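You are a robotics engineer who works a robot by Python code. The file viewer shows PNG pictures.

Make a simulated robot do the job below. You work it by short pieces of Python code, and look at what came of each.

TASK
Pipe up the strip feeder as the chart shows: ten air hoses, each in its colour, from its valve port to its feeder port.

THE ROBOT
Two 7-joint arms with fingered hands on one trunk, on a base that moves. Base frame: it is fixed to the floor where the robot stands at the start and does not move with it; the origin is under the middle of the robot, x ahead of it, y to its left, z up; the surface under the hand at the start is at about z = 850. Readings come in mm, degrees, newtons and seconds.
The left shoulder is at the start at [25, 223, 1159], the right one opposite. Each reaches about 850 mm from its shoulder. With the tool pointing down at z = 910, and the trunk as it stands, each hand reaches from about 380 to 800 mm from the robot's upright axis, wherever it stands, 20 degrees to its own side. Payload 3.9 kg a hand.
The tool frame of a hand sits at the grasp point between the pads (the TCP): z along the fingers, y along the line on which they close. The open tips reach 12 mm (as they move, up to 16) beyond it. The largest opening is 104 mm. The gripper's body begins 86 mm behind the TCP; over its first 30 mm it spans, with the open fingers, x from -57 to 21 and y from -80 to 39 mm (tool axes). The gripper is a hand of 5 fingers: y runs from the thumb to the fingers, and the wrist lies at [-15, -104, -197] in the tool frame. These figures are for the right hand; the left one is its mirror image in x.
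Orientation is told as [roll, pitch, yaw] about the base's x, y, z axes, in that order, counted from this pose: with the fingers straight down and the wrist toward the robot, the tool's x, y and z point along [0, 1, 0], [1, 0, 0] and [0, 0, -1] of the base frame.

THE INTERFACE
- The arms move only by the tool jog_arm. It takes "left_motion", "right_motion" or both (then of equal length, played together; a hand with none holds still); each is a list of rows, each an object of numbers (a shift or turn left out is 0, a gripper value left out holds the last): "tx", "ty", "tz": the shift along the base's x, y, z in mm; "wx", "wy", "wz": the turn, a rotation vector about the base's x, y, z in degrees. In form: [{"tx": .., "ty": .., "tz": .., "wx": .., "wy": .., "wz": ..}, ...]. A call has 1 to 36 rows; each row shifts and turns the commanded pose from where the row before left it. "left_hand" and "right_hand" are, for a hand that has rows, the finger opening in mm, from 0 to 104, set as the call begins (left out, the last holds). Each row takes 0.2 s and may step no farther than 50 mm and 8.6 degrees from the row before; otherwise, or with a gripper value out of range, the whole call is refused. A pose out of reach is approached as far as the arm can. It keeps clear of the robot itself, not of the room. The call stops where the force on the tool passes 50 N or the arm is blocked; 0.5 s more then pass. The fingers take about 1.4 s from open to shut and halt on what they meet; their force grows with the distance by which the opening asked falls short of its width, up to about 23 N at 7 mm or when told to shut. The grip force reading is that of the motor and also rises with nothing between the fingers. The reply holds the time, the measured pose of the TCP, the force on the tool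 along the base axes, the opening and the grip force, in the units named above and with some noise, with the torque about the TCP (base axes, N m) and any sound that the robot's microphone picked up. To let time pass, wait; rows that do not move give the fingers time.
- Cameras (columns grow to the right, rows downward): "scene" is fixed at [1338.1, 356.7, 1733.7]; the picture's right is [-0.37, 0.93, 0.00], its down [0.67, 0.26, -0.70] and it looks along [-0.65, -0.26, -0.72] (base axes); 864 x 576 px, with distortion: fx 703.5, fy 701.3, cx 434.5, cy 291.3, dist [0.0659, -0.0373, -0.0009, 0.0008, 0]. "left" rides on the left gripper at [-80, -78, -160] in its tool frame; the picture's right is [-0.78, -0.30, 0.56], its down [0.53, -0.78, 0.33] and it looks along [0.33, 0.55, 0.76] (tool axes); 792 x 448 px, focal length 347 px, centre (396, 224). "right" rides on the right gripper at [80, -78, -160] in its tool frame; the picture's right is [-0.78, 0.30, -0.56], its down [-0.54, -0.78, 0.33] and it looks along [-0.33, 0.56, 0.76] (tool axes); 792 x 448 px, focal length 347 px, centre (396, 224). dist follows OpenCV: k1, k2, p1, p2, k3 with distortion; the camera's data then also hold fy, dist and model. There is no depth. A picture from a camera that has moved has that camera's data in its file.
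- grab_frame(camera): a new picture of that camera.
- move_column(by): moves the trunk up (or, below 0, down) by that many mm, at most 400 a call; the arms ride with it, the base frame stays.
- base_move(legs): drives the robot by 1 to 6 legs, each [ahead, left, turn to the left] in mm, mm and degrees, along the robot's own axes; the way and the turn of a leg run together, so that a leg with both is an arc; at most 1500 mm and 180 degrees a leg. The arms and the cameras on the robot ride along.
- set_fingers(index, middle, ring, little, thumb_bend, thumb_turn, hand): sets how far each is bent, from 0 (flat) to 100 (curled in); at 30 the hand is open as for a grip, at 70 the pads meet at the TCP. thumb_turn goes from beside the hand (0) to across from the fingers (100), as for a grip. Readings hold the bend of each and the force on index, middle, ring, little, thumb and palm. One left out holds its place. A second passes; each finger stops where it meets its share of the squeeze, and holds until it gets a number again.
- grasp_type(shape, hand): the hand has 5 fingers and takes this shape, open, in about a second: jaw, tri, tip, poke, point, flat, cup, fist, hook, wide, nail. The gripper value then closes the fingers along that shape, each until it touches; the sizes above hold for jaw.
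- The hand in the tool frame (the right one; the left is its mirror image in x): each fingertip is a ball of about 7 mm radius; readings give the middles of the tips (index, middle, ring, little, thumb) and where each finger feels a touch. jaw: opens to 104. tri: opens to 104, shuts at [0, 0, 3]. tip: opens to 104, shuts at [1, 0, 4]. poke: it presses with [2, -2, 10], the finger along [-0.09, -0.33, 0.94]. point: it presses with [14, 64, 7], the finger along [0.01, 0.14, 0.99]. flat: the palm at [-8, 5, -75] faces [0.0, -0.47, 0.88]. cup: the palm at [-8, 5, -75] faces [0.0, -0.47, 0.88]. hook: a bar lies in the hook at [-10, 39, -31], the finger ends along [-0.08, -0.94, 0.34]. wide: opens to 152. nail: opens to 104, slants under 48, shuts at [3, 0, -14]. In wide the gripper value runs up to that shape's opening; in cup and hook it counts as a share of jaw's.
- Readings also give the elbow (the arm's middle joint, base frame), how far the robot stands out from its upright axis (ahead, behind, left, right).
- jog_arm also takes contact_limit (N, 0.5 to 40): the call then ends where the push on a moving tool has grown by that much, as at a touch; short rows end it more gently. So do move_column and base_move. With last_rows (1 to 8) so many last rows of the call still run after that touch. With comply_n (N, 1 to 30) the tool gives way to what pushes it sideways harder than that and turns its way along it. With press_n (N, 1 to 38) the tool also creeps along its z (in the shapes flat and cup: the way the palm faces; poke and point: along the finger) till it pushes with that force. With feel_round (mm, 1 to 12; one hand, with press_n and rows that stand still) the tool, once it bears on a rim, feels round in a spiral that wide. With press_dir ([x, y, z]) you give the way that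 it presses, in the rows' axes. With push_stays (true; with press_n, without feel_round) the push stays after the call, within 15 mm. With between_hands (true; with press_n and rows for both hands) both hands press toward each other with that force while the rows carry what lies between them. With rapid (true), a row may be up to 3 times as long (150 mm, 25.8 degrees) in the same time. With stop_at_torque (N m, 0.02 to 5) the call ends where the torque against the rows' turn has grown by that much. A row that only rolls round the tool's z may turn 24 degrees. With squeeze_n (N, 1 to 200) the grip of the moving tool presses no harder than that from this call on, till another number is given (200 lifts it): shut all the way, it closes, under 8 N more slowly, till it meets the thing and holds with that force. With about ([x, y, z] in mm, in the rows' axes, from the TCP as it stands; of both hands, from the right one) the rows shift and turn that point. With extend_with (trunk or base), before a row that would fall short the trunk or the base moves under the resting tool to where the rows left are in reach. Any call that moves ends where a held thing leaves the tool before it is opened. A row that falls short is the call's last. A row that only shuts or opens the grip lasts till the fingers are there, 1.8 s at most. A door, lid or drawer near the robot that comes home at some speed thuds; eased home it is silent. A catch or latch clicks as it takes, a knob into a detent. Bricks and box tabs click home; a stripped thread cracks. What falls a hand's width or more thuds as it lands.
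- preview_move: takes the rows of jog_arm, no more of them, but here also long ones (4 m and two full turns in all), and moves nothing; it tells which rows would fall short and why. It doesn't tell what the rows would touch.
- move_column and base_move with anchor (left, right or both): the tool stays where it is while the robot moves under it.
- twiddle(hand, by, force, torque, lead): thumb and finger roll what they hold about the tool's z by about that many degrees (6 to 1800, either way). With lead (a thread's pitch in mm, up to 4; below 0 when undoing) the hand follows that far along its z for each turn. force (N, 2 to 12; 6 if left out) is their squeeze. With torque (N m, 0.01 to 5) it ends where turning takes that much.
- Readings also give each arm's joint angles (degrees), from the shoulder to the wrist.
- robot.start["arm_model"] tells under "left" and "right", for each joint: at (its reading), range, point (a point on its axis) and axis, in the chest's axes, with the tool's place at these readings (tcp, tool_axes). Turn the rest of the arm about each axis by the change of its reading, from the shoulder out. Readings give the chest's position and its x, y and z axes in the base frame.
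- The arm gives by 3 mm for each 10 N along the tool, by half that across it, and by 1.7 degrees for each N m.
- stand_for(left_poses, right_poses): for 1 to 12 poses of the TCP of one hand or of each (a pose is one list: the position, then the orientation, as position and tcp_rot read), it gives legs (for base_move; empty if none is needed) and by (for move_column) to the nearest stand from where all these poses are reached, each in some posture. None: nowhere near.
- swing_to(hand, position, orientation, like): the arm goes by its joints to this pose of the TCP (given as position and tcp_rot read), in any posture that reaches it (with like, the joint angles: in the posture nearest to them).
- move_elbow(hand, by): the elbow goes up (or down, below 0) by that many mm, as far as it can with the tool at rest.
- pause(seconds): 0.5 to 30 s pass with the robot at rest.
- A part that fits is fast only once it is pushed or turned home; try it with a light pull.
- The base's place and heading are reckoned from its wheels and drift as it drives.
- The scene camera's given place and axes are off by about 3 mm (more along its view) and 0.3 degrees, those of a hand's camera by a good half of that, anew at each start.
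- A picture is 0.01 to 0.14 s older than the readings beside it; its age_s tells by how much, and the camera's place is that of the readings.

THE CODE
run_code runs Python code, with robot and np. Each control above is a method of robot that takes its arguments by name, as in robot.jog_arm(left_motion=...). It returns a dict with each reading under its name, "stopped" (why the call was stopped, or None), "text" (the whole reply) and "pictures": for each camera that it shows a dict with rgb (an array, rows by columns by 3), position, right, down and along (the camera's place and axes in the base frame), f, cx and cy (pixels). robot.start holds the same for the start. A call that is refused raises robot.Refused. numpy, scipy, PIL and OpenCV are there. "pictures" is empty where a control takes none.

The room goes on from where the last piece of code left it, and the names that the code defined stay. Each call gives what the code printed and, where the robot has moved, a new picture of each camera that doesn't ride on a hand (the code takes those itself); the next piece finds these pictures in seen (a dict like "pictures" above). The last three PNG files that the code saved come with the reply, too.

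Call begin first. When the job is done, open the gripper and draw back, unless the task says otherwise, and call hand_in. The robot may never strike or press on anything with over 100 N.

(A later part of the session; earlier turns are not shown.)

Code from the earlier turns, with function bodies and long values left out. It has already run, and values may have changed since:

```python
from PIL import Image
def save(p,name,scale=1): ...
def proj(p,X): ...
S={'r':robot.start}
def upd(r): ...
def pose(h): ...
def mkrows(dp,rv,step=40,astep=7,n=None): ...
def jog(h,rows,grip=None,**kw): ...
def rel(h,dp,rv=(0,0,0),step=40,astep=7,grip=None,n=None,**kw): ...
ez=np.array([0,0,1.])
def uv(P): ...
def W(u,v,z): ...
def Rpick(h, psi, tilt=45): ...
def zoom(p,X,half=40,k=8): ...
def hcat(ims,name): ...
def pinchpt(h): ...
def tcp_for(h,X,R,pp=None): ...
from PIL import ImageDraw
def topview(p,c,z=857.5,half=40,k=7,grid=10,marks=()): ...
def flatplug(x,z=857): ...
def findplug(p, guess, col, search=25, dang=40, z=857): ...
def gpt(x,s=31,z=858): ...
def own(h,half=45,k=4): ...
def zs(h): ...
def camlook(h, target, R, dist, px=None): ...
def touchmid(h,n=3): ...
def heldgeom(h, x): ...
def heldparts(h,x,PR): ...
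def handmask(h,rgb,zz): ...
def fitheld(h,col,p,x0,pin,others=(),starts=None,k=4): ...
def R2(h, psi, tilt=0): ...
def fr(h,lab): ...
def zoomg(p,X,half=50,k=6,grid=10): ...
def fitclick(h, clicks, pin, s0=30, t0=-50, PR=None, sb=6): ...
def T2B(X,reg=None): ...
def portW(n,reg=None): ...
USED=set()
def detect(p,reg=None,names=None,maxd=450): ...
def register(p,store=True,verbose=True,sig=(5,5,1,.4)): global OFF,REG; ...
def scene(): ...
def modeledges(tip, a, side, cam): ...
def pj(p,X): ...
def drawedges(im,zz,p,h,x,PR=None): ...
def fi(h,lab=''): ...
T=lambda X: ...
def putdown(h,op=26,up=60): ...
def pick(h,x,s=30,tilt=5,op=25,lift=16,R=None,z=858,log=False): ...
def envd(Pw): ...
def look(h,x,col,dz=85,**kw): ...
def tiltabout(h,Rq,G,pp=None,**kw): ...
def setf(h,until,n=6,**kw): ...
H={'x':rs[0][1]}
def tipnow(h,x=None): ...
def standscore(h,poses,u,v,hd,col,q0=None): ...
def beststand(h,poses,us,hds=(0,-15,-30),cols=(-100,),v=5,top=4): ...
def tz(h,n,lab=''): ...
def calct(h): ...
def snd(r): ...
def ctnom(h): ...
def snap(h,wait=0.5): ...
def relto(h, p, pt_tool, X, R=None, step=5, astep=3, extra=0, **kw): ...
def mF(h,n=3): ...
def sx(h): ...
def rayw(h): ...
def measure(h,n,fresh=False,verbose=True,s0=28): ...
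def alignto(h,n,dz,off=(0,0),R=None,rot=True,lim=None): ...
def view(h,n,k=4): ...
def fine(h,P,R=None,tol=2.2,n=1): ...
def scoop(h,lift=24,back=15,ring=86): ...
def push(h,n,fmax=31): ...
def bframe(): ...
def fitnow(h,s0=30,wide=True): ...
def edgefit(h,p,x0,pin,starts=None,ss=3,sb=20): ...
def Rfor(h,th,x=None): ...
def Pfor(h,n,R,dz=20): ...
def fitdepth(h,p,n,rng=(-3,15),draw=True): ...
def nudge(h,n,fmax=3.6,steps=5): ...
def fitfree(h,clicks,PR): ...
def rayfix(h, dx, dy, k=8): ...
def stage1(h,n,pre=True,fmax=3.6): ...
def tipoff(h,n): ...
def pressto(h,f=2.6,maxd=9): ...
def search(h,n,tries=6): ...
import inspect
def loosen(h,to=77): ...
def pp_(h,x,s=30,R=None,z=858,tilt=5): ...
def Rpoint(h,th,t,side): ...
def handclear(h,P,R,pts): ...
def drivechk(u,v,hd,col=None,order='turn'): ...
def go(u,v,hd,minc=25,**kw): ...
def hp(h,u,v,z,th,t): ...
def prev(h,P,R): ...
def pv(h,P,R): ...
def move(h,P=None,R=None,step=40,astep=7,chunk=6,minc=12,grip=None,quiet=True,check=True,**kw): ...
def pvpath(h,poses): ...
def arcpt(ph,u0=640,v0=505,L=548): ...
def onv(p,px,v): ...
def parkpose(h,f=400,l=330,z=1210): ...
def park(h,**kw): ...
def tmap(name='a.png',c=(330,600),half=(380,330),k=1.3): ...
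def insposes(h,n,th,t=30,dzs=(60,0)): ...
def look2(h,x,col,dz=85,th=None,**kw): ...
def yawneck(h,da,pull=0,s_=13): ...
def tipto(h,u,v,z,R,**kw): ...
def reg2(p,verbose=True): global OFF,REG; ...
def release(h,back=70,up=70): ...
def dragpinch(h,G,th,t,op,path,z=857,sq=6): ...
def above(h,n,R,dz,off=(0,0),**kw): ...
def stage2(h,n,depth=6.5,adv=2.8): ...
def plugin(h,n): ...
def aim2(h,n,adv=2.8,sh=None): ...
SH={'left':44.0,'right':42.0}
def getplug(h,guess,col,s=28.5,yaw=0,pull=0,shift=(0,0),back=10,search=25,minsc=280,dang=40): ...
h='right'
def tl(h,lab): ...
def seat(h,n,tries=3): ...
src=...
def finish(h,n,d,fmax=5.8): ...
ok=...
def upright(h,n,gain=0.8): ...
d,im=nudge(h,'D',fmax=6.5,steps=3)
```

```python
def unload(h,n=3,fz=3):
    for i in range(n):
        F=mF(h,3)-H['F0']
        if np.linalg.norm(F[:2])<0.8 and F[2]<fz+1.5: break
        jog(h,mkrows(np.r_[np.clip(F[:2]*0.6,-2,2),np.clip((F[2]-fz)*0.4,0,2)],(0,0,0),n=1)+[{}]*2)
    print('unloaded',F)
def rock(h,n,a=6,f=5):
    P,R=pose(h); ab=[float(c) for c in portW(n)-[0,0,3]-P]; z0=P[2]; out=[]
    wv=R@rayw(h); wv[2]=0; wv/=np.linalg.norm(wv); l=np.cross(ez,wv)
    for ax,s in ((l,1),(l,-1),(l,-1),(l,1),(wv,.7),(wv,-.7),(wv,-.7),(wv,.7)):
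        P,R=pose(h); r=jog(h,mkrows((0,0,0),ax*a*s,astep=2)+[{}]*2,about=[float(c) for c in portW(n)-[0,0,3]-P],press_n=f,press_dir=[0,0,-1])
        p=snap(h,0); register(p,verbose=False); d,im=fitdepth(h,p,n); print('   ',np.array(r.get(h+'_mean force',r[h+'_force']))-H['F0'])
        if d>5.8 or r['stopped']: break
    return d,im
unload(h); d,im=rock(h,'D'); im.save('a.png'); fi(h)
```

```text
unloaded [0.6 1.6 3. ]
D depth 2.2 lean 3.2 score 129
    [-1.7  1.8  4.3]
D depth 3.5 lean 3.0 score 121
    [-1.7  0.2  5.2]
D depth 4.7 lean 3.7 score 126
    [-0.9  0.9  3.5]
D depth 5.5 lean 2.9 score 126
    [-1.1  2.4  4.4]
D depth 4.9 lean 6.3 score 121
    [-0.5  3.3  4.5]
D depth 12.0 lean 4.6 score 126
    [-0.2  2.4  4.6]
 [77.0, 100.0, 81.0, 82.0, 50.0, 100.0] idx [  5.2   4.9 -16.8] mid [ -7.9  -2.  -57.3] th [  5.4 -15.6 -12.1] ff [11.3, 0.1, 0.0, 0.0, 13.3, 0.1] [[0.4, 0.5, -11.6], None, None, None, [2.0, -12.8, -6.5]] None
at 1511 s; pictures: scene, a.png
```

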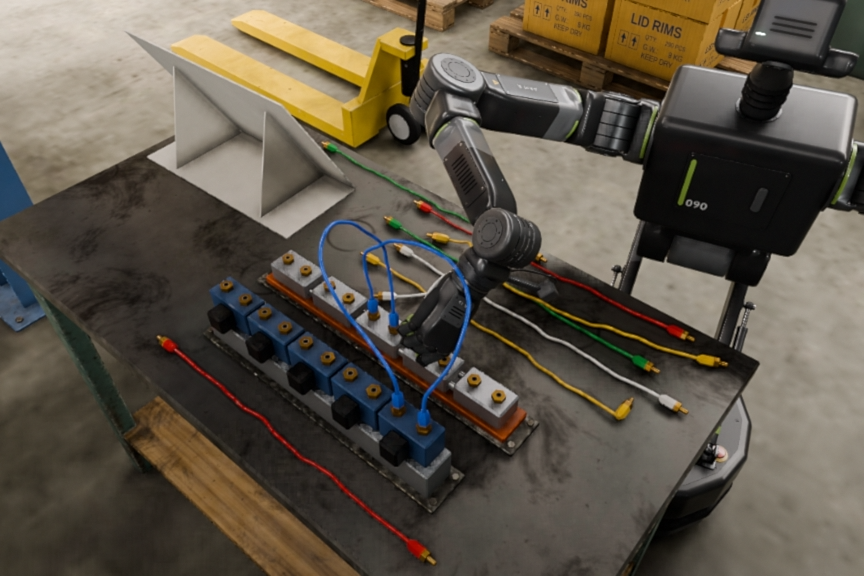

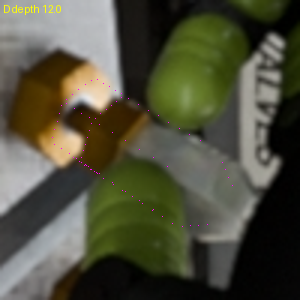

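```python
P,R=pose(h); wv=R@rayw(h); wv[2]=0; wv/=np.linalg.norm(wv); l=np.cross(ez,wv); print(uv(l))
jog(h,mkrows(l*3,(0,0,0),n=2)+[{}]*2); unload(h,4,4.5)
d,im=nudge(h,'D',fmax=6,steps=3); fi(h); im.save('a.png')
```

```text
[ 0.6  0.8 -0. ]
unloaded [-0.7 -0.3  4.7]
  nudge [-1.4  0.8  6.3] 11.3 15.6
D depth 12.1 lean 4.7 score 120
 [77.0, 100.0, 81.0, 82.0, 50.0, 100.0] idx [  5.2   4.9 -16.8] mid [ -7.9  -2.  -57.3] th [  4.1 -15.5 -12.1] ff [11.2, 0.0, 0.1, 0.0, 15.3, 0.0] [[-0.3, 0.2, -12.2], None, None, None, [1.7, -11.1, -7.0]] None
at 1517 s; pictures: scene, a.png
```

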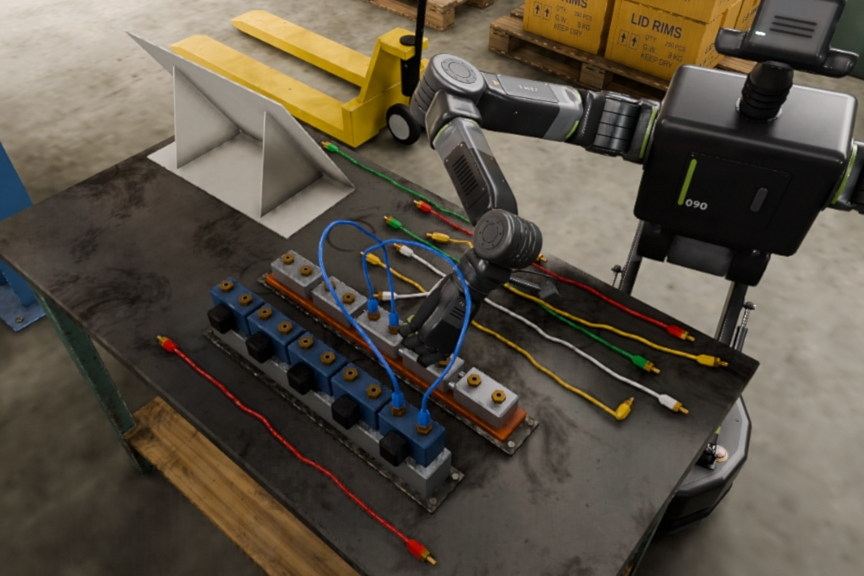

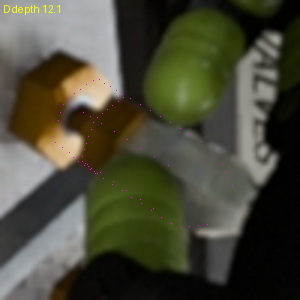

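```python
def axisview(h,n,p=None,k=7,half=42,g=0.6):
    p=snap(h) if p is None else p; register(p,verbose=False)
    im,zz=zoom(p,portW(n)+[0,0,15],half,k); im=Image.fromarray((255*(np.array(im)/255.)**g).astype(np.uint8)); d=ImageDraw.Draw(im)
    wv=portW(n)-p['position']; wv[2]=0; wv/=np.linalg.norm(wv); l=np.cross(ez,wv)
    for z in range(0,41,5):
        for o in (-7.5,0,7.5):
            u=(proj(p,portW(n)+[0,0,z]+l*o)[0]-np.array(zz[:2])+.5)*k; d.ellipse([u[0]-2,u[1]-2,u[0]+2,u[1]+2],fill=(0,255,255) if z%10 else (255,0,0))
    return im
axisview(h,'D').save('a.png')
```

```text
at 1518 s; pictures: scene, a.png
```

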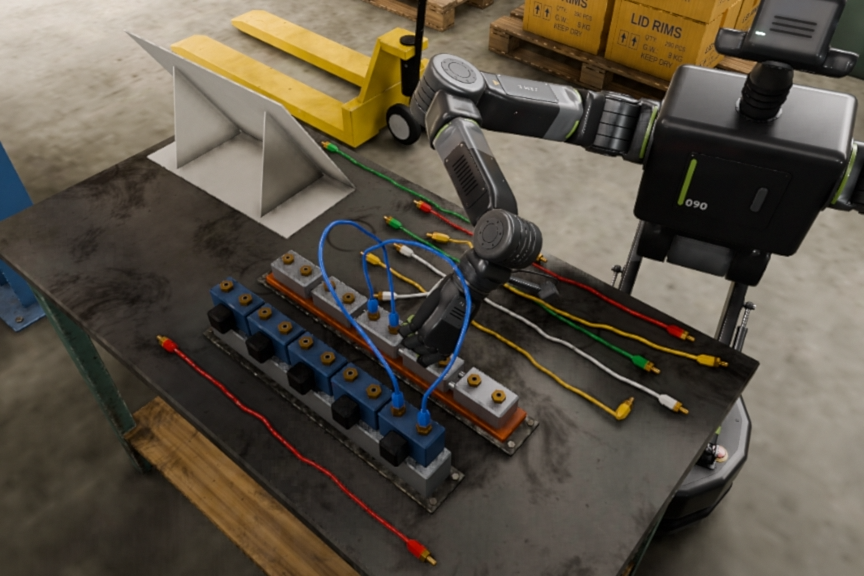

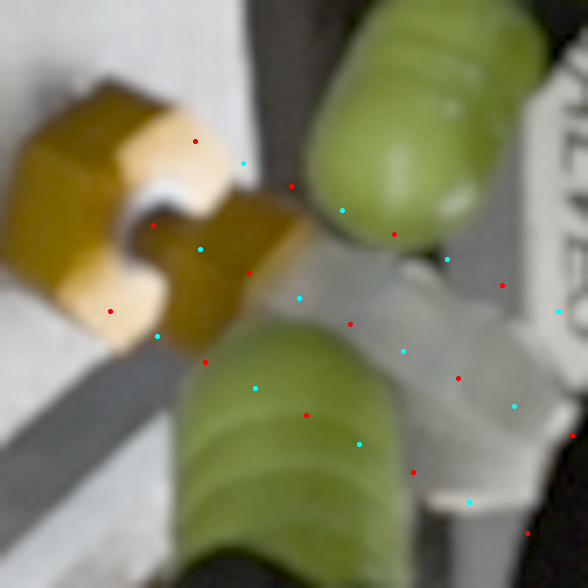

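```python
setf(h,lambda f:f[2][1]>-8,n=2,ring=76,little=76); print(S['r'][h+'_fingertips'][2]); unload(h,2,5)
jog(h,mkrows((0,0,-1.5),(0,0,0),n=1)+[{}]*3); print(mF(h)-H['F0']); i1=axisview(h,'D',k=4)
d,im=stage2(h,'D',6); hcat([i1,im,axisview(h,'D',k=4)],'a.png')
```

```text
[-25.2, -7.6, -13.3]
unloaded [0.  0.7 4.1]
[-1.   0.7  6.3]
D depth 5.7 lean 3.1 score 198
pinch error [-0.7  0.6 -1.2]
at 1531 s; pictures: scene, a.png
```

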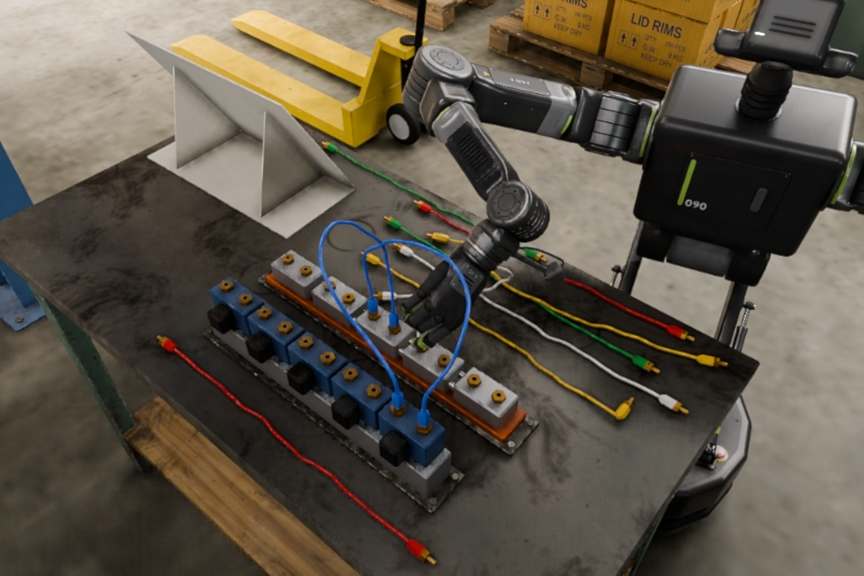

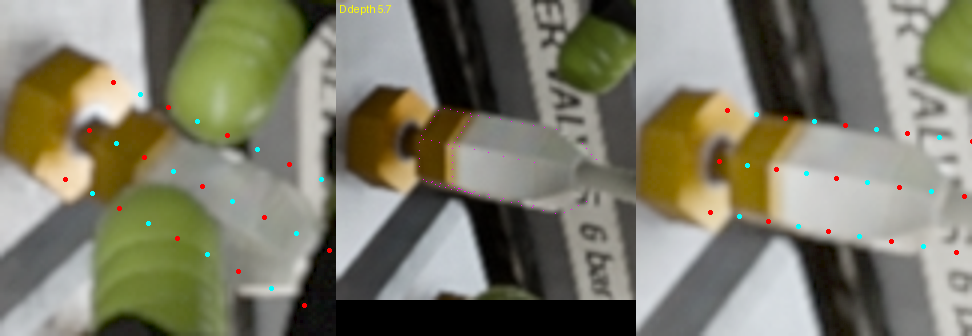

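```python
ok,d3,im=seat(h,'D'); im.save('a.png'); print(ok,d3,USED)
```

```text
closed 22.1 [11.7, 0.0, 0.0, 0.1, 15.2, 0.0]
push 6/2 10/1 13/1 5/1 9/2 13/2 dz -14.6 False
D depth 8.2 lean 0.2 score 168
D depth 7.9 lean 0.2 score 172
pinch error [ -3.8  -5.  -11.3]
D depth 8.0 lean 0.1 score 193
pinch error [1.1 0.5 0.5]
closed 18.2 [9.7, 0.0, 0.0, 0.0, 14.2, 0.0]
['heard: snap']
push 9/4 12/2 13/1 dz -4.6 True
D depth 13.9 lean -1.5 score 191
True 13.909874595446691 {'1', 'E', 'D', 'F', '2'}
at 1557 s; pictures: scene, a.png
```

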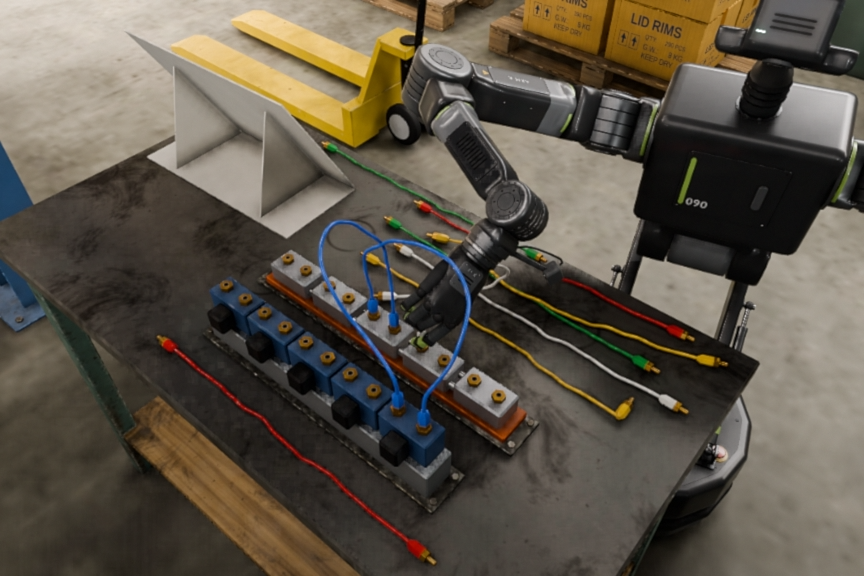

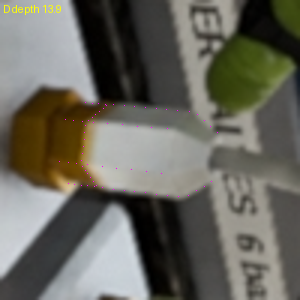

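```python
SH['right']=43.6
def leave(h,back=60,up=5,fwd=130,side=10):
    release(h,back=back,up=up)
    r=rel(h,W(-sx(h)*side,-fwd,15),step=12,contact_limit=4)
    upd(robot.grasp_type(shape='nail',hand=h)); jog(h,[{}]*2,grip=25,squeeze_n=200)
leave(h); P,R=pose(h); move(h,P+W(0,-30,50),Rpick(h,-70,15))
p=snap(h); save(p,'b.png'); park(h); q=tmap(c=(300,560),half=(380,280),k=1.4)
```

```text
at 1577 s; pictures: scene, b.png, a.png
```

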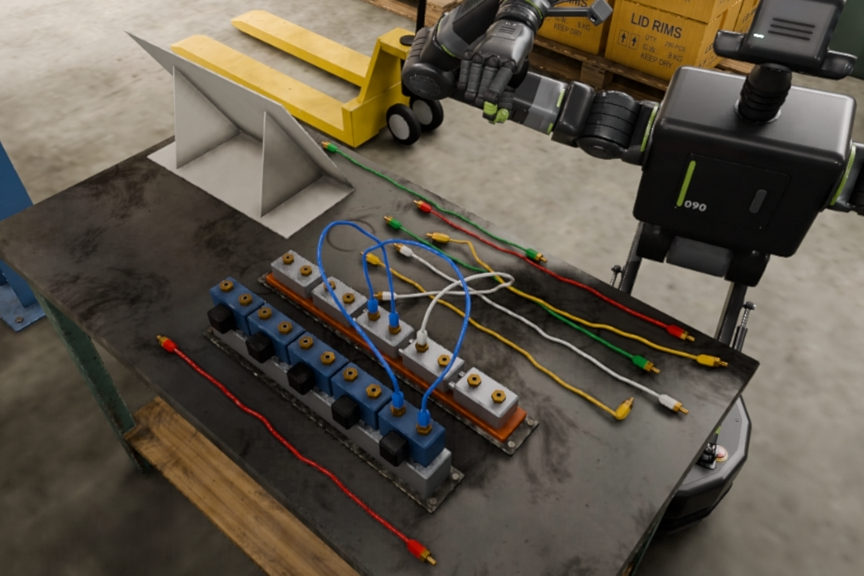

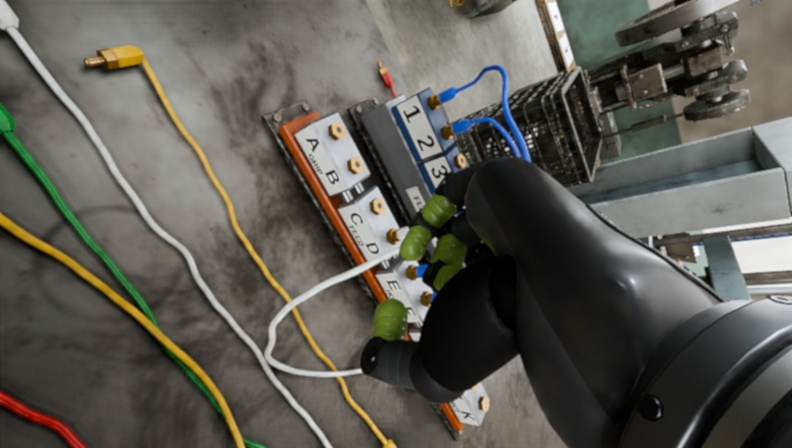

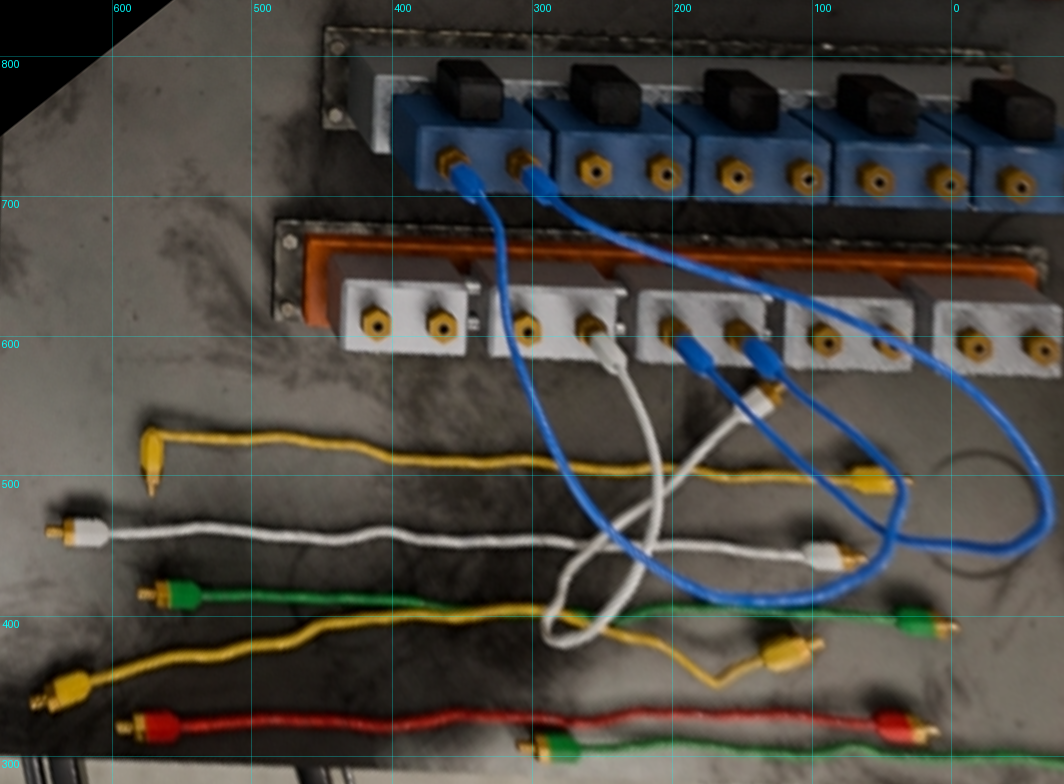

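```python
h='left'
poses=[hp(h,130,540,950,95,0),hp(h,130,540,858,95,5)]+insposes(h,'10',65,42)
b=beststand(h,poses,(-100,0,100),hds=(0,-15,-30,-45),v=12,top=3)
go(b[1],12,b[2])
move(h,*hp(h,130,470,1100,90,0)); move(h,*hp(h,150,510,950,90,0))
p=snap(h); reg2(p); save(p,'b.png')
x,sc,im=findplug(p,(115,570,-55),'white',search=30); print(x,sc); hcat([im,topview(p,(130,560),854,70,3,grid=20)],'a.png')
```

```text
(np.float64(17.7), 0, -15, -100, array([107.,  17., -85.,  59.,  42., -84.,  17.]))
(np.float64(16.8), -100, 0, -100, array([105.,   6., -79.,  49.,  40., -74.,   5.]))
(np.float64(15.7), -100, -15, -100, array([106.,  33., -83.,  73.,  42., -83.,  14.]))
drive clearance (74, 'left', 'tcp', 'press') (73, 'right', 'tcp', 'chart')
base u,v [493.1   6.7] head -32.7
base u,v [19.1 16.4] head -32.8
reg [-16.6  -4.    0.9  -2. ] ['4', '5', '6', 'G', 'H', 'J'] med res 0.06
[121.7 576.9 -54.5] 587.3750765312346
at 1586 s; pictures: scene, b.png, a.png
```

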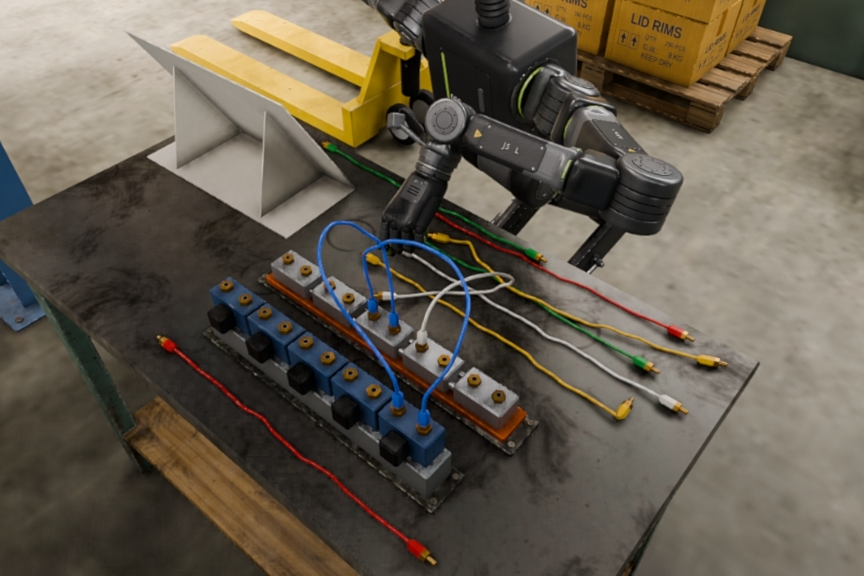

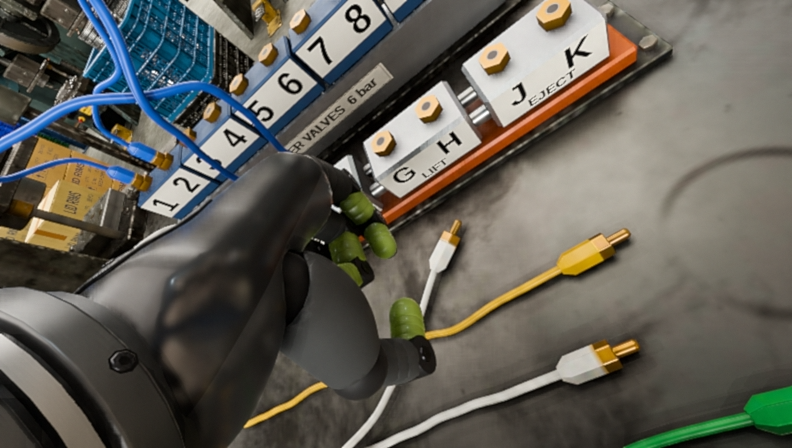

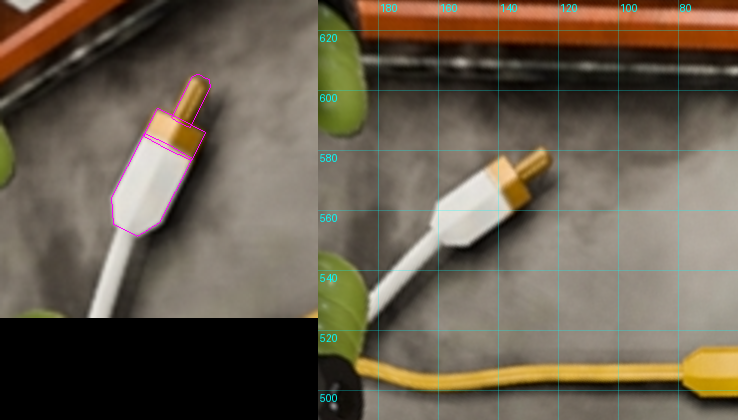

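```python
def scoop(h,lift=26,back=10,ring=85):
    jog(h,[{}]*2,grip=0,squeeze_n=200); P,R=pose(h); y=R[:,1].copy(); y[2]=0; y/=np.linalg.norm(y); Rv=np.array([np.cross(y,-ez),y,-ez]).T
    move(h,P+[0,0,lift]+Rv[:,0]*sx(h)*back,Rv,step=10)
    setf(h,lambda f:f[2][1]>14,ring=50,little=50)
    setf(h,lambda f:f[2][2]>-5,n=3,ring=62,little=62)
    setf(h,lambda f:f[2][1]<-4,n=3,ring=77,little=77)
    jog(h,[{}]*4,squeeze_n=13)
    setf(h,lambda f:f[2][2]<-28,n=6,ring=ring,little=ring+1); r=S['r']; print('scooped',r[h+'_finger forces'],r.get(h+'_touch'))
    return r[h+'_finger forces'][4]>3
move(h,*hp(h,150,535,930,122,0),step=15)
ok=pick(h,x,s=28,lift=11)
if ok:
    rel(h,W(-25,-12,0),(0,0,-8),step=8,astep=4)
    ok=scoop(h); im=fitnow(h,28); fi(h); hcat([im,zoom(scene(),pose(h)[0],60,3)[0]],'a.png')
```

```text
idx [ -4.9   9.4 -14.3] mid [  9.3  -2.7 -57.7] thumb [ -2.7 -12.7 -15.4] touch [[-3.9, 5.7, -12.8], None, None, None, [-3.4, -9.6, -12.8]] ff [19.3, 0.0, 0.0, 0.1, 19.5, 0.0] w 7.5 F [-0.8, 1.0, -0.3] pos [147.4 559.7 853.6]
scooped [9.5, 0.1, 0.0, 0.0, 10.9, 0.0] [[-0.1, 2.0, -9.8], None, None, None, [-1.4, -10.0, -6.5]]
pin [-1.1 -4.1 -8.5] [(177, [-1.0, -3.0, -9.0, 26.0, -32.0, 21.0, 42.0]), (177, [-1.0, -3.0, -9.0, 26.0, -32.0, 21.0, -18.0]), (177, [-1.0, -3.0, -9.0, 26.0, -32.0, 21.0, -18.0])]
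 [76.0, 100.0, 84.0, 86.0, 50.0, 100.0] idx [ -3.9   7.6 -15. ] mid [  8.6  -2.7 -59. ] th [ -6.9 -14.7 -12. ] ff [9.5, 0.0, 0.0, 0.1, 10.9, 0.0] [[-0.1, 2.0, -10.3], None, None, None, [-2.1, -9.9, -6.7]] None
at 1614 s; pictures: scene, a.png
```

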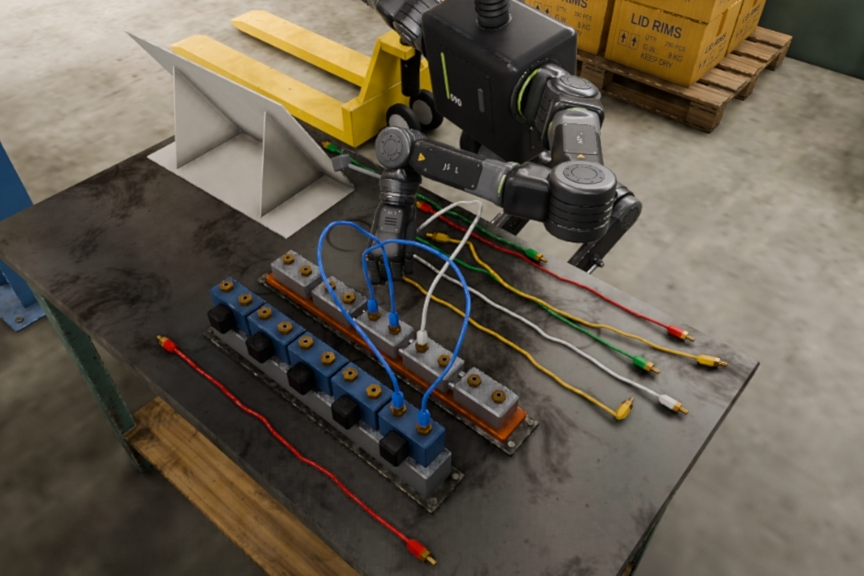

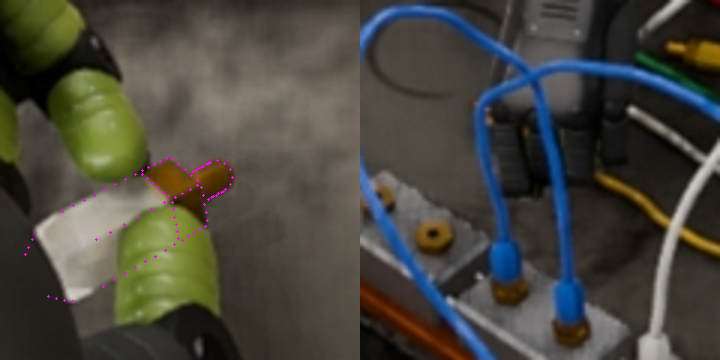

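```python
ims=[]
upd(robot.set_fingers(hand=h,ring=72,little=80)); tl(h,'72')
upd(robot.set_fingers(hand=h,ring=68,little=80)); tl(h,'68')
im=fitnow(h,27); hcat(ims+[im],'a.png')
```

```text
72 touch [-2.7 -4.5 -8.7] gap [ 1.1 11.6 -6.3] ff [8.9, 0.1, 0.1, 0.1, 9.8, 0.0] ring [26.2, -6.8, -18.0] [77.0, 100.0, 79.0, 82.0, 50.0, 100.0]
68 touch [-2.7 -4.7 -8.4] gap [ 1.1 10.7 -6.9] ff [8.9, 0.0, 0.1, 0.0, 9.8, 0.0] ring [25.8, 0.3, -9.5] [77.0, 100.0, 74.0, 80.0, 50.0, 100.0]
pin [-2.4 -4.5 -8.5] [(168, [-2.0, -3.0, -9.0, 24.0, -51.0, 23.0, 50.0]), (168, [-2.0, -4.0, -9.0, 24.0, -50.0, 23.0, -10.0]), (167, [-2.0, -3.0, -9.0, 25.0, -50.0, 24.0, 50.0])]
at 1618 s; pictures: scene, a.png
```

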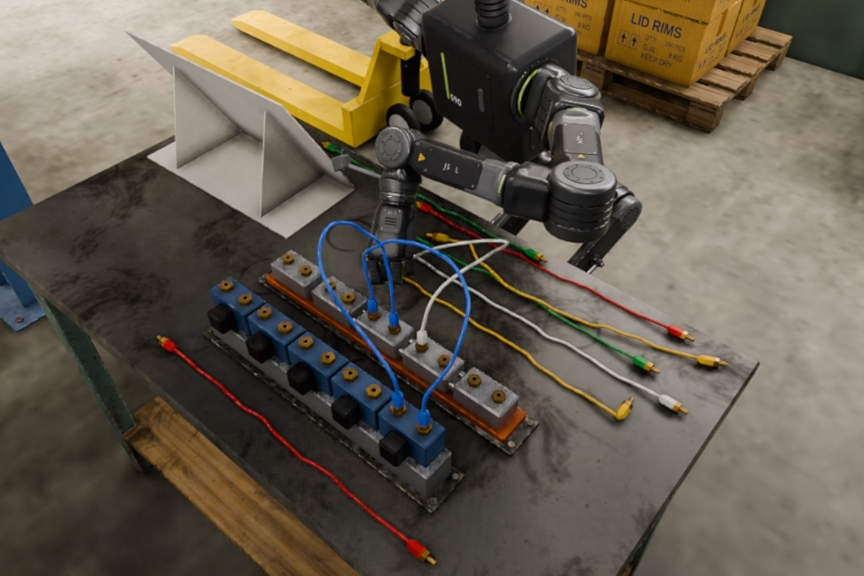

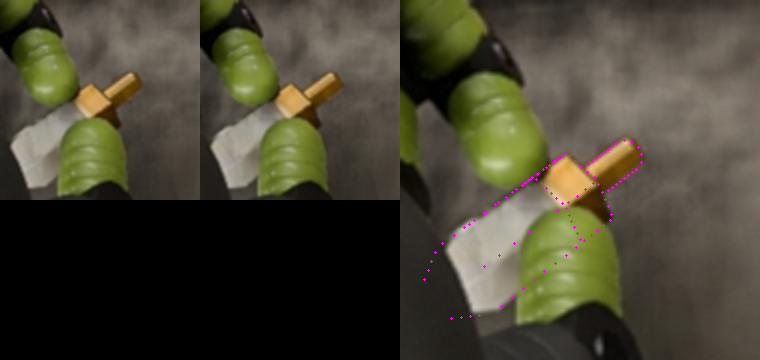

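```python
def layback(h,u,v,th):
    R=Rpick(h,th,0); move(h,tcp_for(h,W(u,v,890),R),R,step=10,astep=5,check=False)
    setf(h,lambda f:f[2][1]>14,n=4,ring=55,little=55); upd(robot.set_fingers(hand=h,ring=40,little=40))
    d=-R[:,0]*sx(h); rel(h,d*15+[0,0,-14],step=4,contact_limit=2)
    upd(robot.set_fingers(hand=h,index=50,thumb_bend=40)); rel(h,(0,0,50),step=10)
    upd(robot.grasp_type(shape='nail',hand=h)); jog(h,[{}]*3,grip=25,squeeze_n=200)
layback(h,95,545,85)
move(h,*hp(h,110,520,950,88,0),step=15); p=snap(h); save(p,'b.png')
x,sc,im=findplug(p,(55,545,-90),'white',search=40,dang=60); print(x,sc); hcat([im,topview(p,(100,550),854,70,3,grid=20)],'a.png')
```

```text
[102.2 588.4 -42.8] 587.1339937052136
at 1632 s; pictures: scene, b.png, a.png
```

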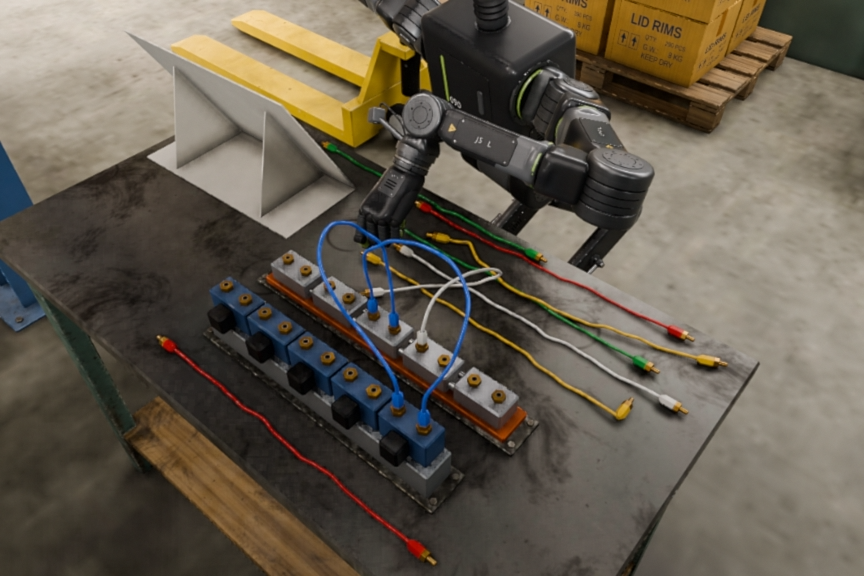

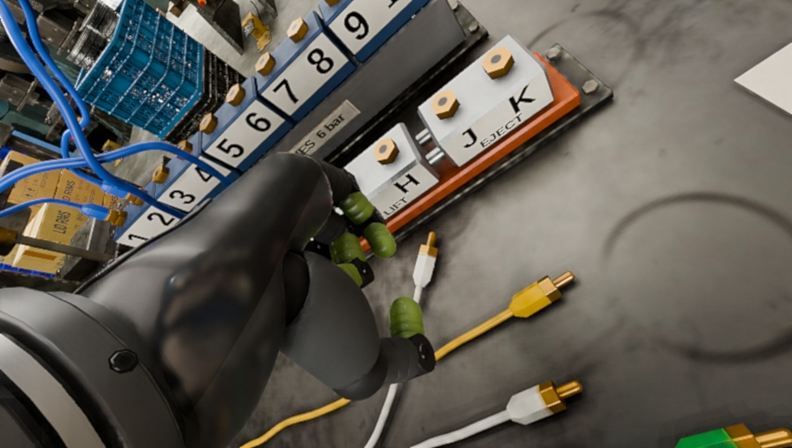

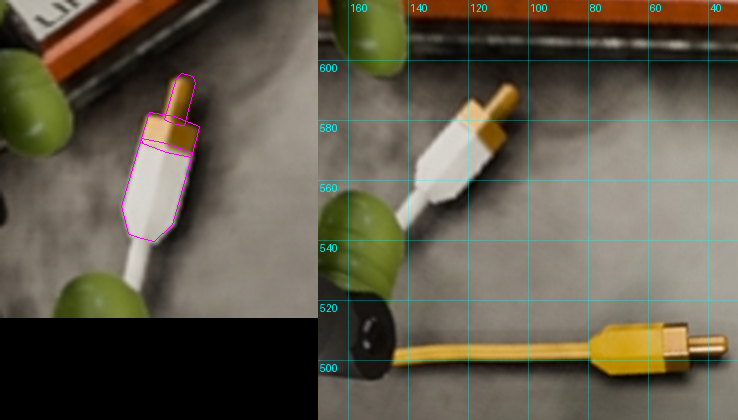

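```python
def prepivot(h,ang=24):
    rel(h,(0,0,-14),step=2,contact_limit=1.5)
    P,R=pose(h); pp=touchmid(h,1)[0]; ax=R[:,1]*sx(h)
    # turn so that the little-finger side goes down
    lf=R[:,0]*sx(h); ax=np.cross(lf,-ez); ax/=np.linalg.norm(ax)
    r=jog(h,mkrows((0,0,0),ax*ang,astep=3)+[{}]*2,about=[float(a) for a in R@pp],press_n=2.5,press_dir=[0,0,-1])
    print('pivot',r[h+'_mean force'],r[h+'_finger forces'],r.get(h+'_touch'))
    rel(h,(0,0,10),step=5)
ims=[]
move(h,*hp(h,125,545,925,132,0),step=15)
ok=pick(h,x,s=29,lift=9)
if ok:
    rel(h,W(-25,-22,0),(0,0,-20),step=8,astep=4); tl(h,'pick')
    prepivot(h); tl(h,'piv'); im=fitnow(h,29); hcat(ims+[im],'a.png')
```

```text
idx [ -3.4   9.7 -14.5] mid [  9.4  -1.7 -57.7] thumb [ -3.2 -12.7 -14.3] touch [[-2.6, 4.9, -12.1], None, None, None, [-2.2, -8.5, -12.1]] ff [19.1, 0.1, 0.0, 0.0, 20.3, 0.1] w 7.9 F [-0.7, -0.4, -0.2] pos [124.6 562.9 850.9]
pick touch [ -1.7  -1.2 -11.9] gap [ 0.4 13.1 -0.6] ff [19.2, 0.1, 0.0, 0.1, 20.4, 0.0] ring [25.0, -3.6, -64.6] [75.0, 100.0, 100.0, 100.0, 50.0, 100.0]
STOPPED: stopped in row 5 (left hand): the force on the tool changed by as much as was asked; the commanded pose now lies on the row's line, as far along as the tool got
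pivot [0.02, 1.24, 3.26] [21.1, 0.0, 0.0, 0.1, 21.9, 0.0] [[-2.5, 5.9, -14.0], None, None, None, [-2.3, -9.3, -14.3]]
piv touch [ -2.9  -0.9 -13. ] gap [-0.1 14.4 -0.3] ff [20.9, 0.1, 0.0, 0.1, 22.1, 0.0] ring [25.0, -3.6, -64.6] [75.0, 100.0, 100.0, 100.0, 50.0, 100.0]
pin [ -2.9  -1.  -12.9] [(173, [-3.0, -0.0, -13.0, 29.0, -89.0, 3.0, 1.0]), (166, [-3.0, -0.0, -13.0, 30.0, -38.0, 24.0, 43.0]), (162, [-3.0, -0.0, -13.0, 31.0, -46.0, 22.0, -13.0])]
at 1654 s; pictures: scene, a.png
```

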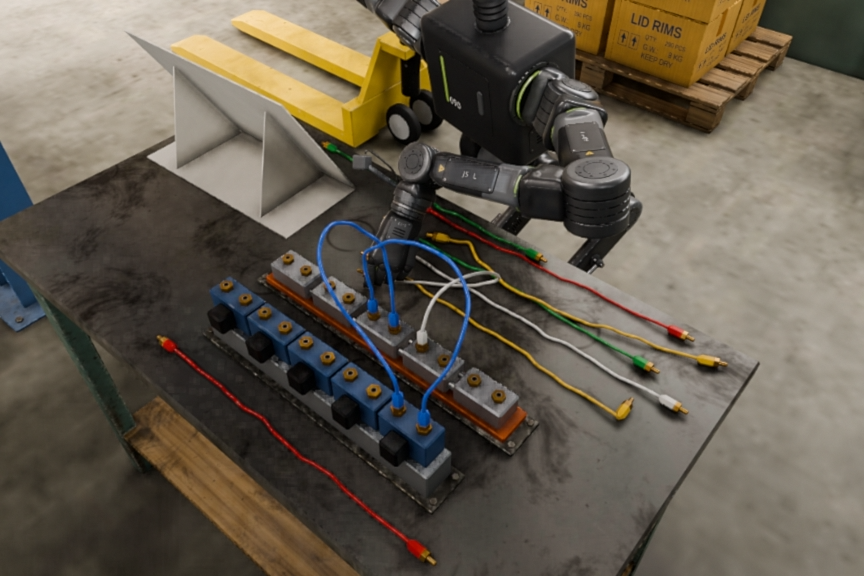

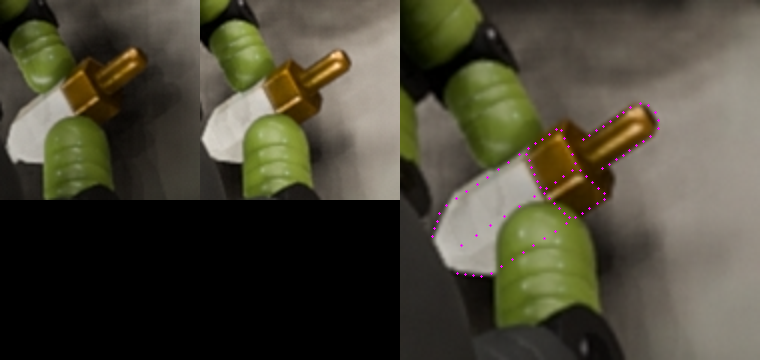

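```python
ims=[]
jog(h,[{}]*5,grip=0,squeeze_n=7); tl(h,'sq7')
rel(h,(0,0,-16),step=2,contact_limit=1.5)
r=jog(h,[{}]*6,press_n=3.5,press_dir=[0,0,-1]); print(r[h+'_mean force']); tl(h,'press')
rel(h,(0,0,10),step=5); tl(h,'up'); im=fitnow(h,29); hcat(ims+[im],'a.png')
```

```text
sq7 touch [ -2.9  -2.1 -12.8] gap [ 0.1 14.1 -0.2] ff [6.6, 0.0, 0.1, 0.0, 6.6, 0.0] ring [26.1, -4.3, -66.0] [75.0, 100.0, 100.0, 100.0, 50.0, 100.0]
STOPPED: stopped in row 6 (left hand): the force on the tool changed by as much as was asked; the commanded pose now lies on the row's line, as far along as the tool got
[0.31, -0.89, 2.11]
press touch [ -4.2  -2.3 -13.6] gap [-0.3 14.6 -0.6] ff [7.8, 0.1, 0.1, 0.0, 8.0, 0.0] ring [26.1, -4.3, -66.0] [75.0, 100.0, 100.0, 100.0, 50.0, 100.0]
up touch [ -3.1  -1.9 -12.8] gap [-1.2 14.1 -0.2] ff [6.7, 0.1, 0.1, 0.0, 6.7, 0.1] ring [26.1, -4.3, -66.0] [75.0, 100.0, 100.0, 100.0, 50.0, 100.0]
pin [ -3.6  -2.2 -13.2] [(177, [-4.0, -1.0, -13.0, 28.0, -92.0, 1.0, 1.0]), (174, [-4.0, -1.0, -12.0, 28.0, -89.0, 2.0, 0.0]), (174, [-4.0, -2.0, -14.0, 30.0, -37.0, 24.0, 103.0])]
at 1662 s; pictures: scene, a.png
```

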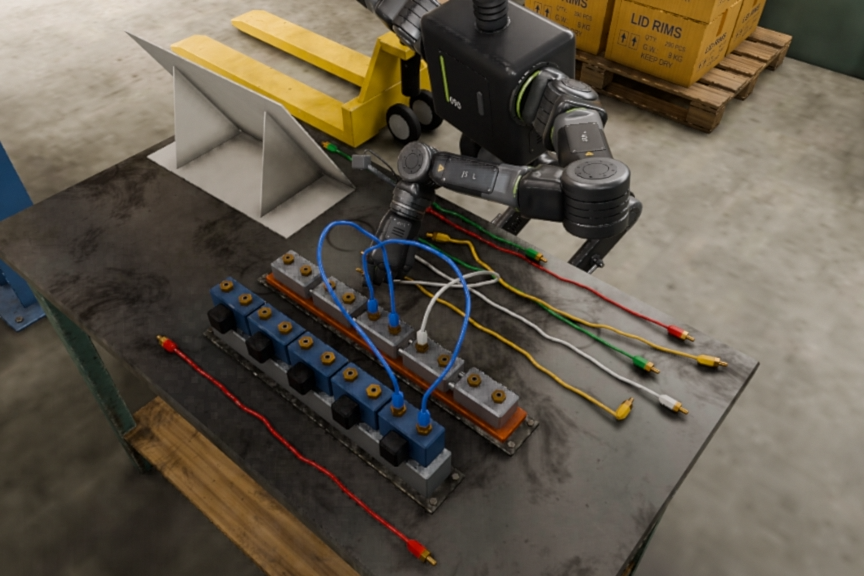

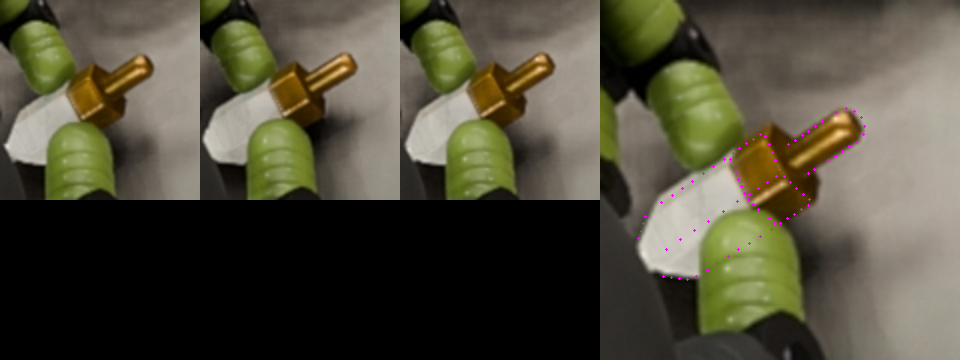

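```python
ims=[]
jog(h,[{}]*4,grip=0,squeeze_n=20)
P,R=pose(h); G=P+R@pinchpt(h); Rv=Rpick(h,140,0); move(h,tcp_for(h,G*[1,1,0]+[0,0,893]+W(0,-10,0),Rv),Rv,step=8,astep=4,check=False); tl(h,'up')
setf(h,lambda f:f[2][1]>14,ring=50,little=50); tl(h,'50')
setf(h,lambda f:f[2][2]>-5,n=3,ring=62,little=62); tl(h,'62')
setf(h,lambda f:f[2][1]<-4,n=3,ring=77,little=77); tl(h,'77')
jog(h,[{}]*4,squeeze_n=11)
for rg in (80,83,86):
    upd(robot.set_fingers(hand=h,ring=rg,little=rg+1)); tl(h,str(rg))
im=fitnow(h,29); hcat(ims+[im],'a.png')
```

```text
up touch [ -3.   -1.2 -11.6] gap [ 0.4 13.2  1.4] ff [17.6, 0.0, 0.0, 0.0, 18.4, 0.0] ring [24.4, -3.5, -66.3] [75.0, 100.0, 100.0, 100.0, 50.0, 100.0]
50 touch [ -2.9  -1.7 -11.1] gap [ 0.1 12.8  1.1] ff [17.5, 0.0, 0.0, 0.0, 18.5, 0.0] ring [27.3, 16.0, -15.1] [75.0, 100.0, 71.0, 75.0, 50.0, 100.0]
62 touch [-2.8  1.9 -7.8] gap [ 0.  13.2  2.4] ff [22.3, 0.0, 0.0, 0.0, 24.3, 0.0] ring [26.8, 13.9, -3.2] [73.0, 100.0, 67.0, 71.0, 100.0, 100.0]
77 touch [-5.6 -2.6 -9.2] gap [-1.2 12.6  2.1] ff [16.5, 0.0, 0.1, 0.1, 17.3, 0.0] ring [26.7, -4.4, -10.9] [75.0, 100.0, 76.0, 77.0, 50.0, 100.0]
80 touch [-7.4 -3.7 -9.1] gap [-2.6 14.2  2.6] ff [10.1, 0.0, 0.0, 0.1, 10.5, 0.1] ring [24.9, -8.6, -12.6] [75.0, 100.0, 77.0, 80.0, 50.0, 100.0]
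83 touch [-7.9 -3.5 -8.3] gap [-4.  14.8  3.7] ff [11.4, 0.1, 0.0, 0.0, 9.7, 0.0] ring [24.8, -12.5, -17.0] [75.0, 100.0, 79.0, 82.0, 50.0, 100.0]
86 touch [-7.5 -3.3 -9.6] gap [-4.9 15.5  3.4] ff [10.9, 0.0, 0.0, 0.0, 9.4, 0.1] ring [23.7, -14.7, -20.9] [75.0, 100.0, 81.0, 85.0, 50.0, 100.0]
pin [-7.5 -3.4 -9.8] [(205, [-8.0, -3.0, -10.0, 27.0, -57.0, 2.0, 12.0]), (205, [-8.0, -3.0, -10.0, 27.0, -57.0, 2.0, 12.0]), (205, [-8.0, -3.0, -10.0, 27.0, -57.0, 2.0, 12.0])]
at 1683 s; pictures: scene, a.png
```

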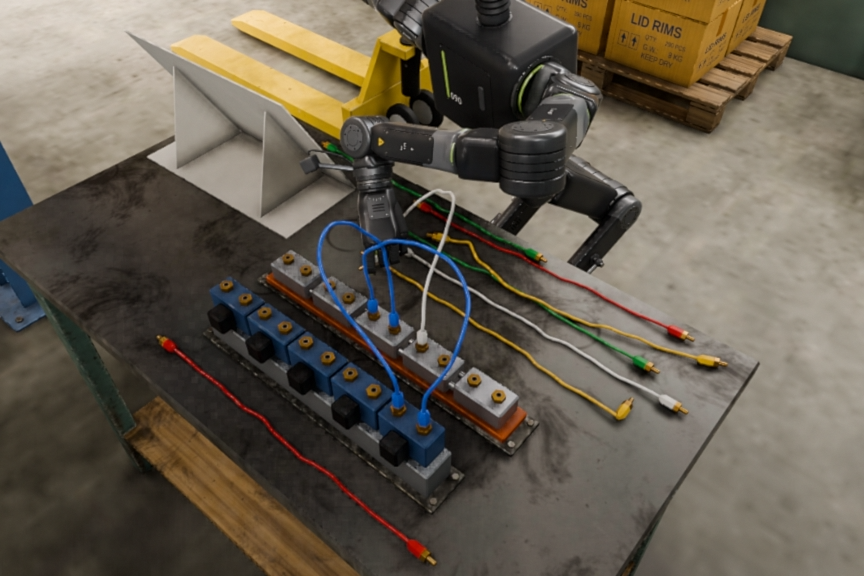

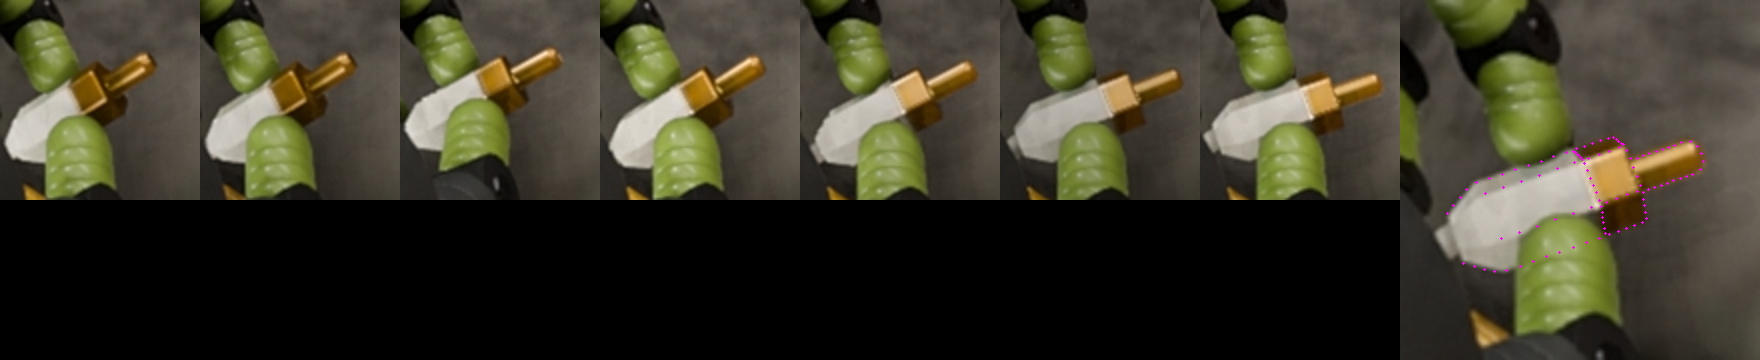

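```python
ims=[]
for rg in (87,88):
    upd(robot.set_fingers(hand=h,ring=rg,little=rg+1)); tl(h,str(rg))
im=fitnow(h,27); hcat(ims+[im],'a.png')
```

```text
87 touch [-7.6 -3.5 -9.7] gap [-5.6 15.4  2.6] ff [9.5, 0.0, 0.0, 0.0, 8.9, 0.0] ring [24.8, -17.5, -25.6] [75.0, 100.0, 83.0, 86.0, 50.0, 100.0]
88 touch [ -7.2  -2.8 -10.8] gap [-4.1 14.2  1.8] ff [7.5, 0.0, 0.1, 0.0, 7.4, 0.0] ring [23.6, -17.8, -29.2] [75.0, 100.0, 84.0, 88.0, 50.0, 100.0]
pin [ -6.7  -3.  -10.9] [(199, [-7.0, -2.0, -11.0, 28.0, -49.0, -1.0, 17.0]), (199, [-7.0, -2.0, -11.0, 28.0, -49.0, -2.0, 17.0]), (199, [-7.0, -2.0, -11.0, 28.0, -49.0, -1.0, 17.0])]
at 1688 s; pictures: scene, a.png
```

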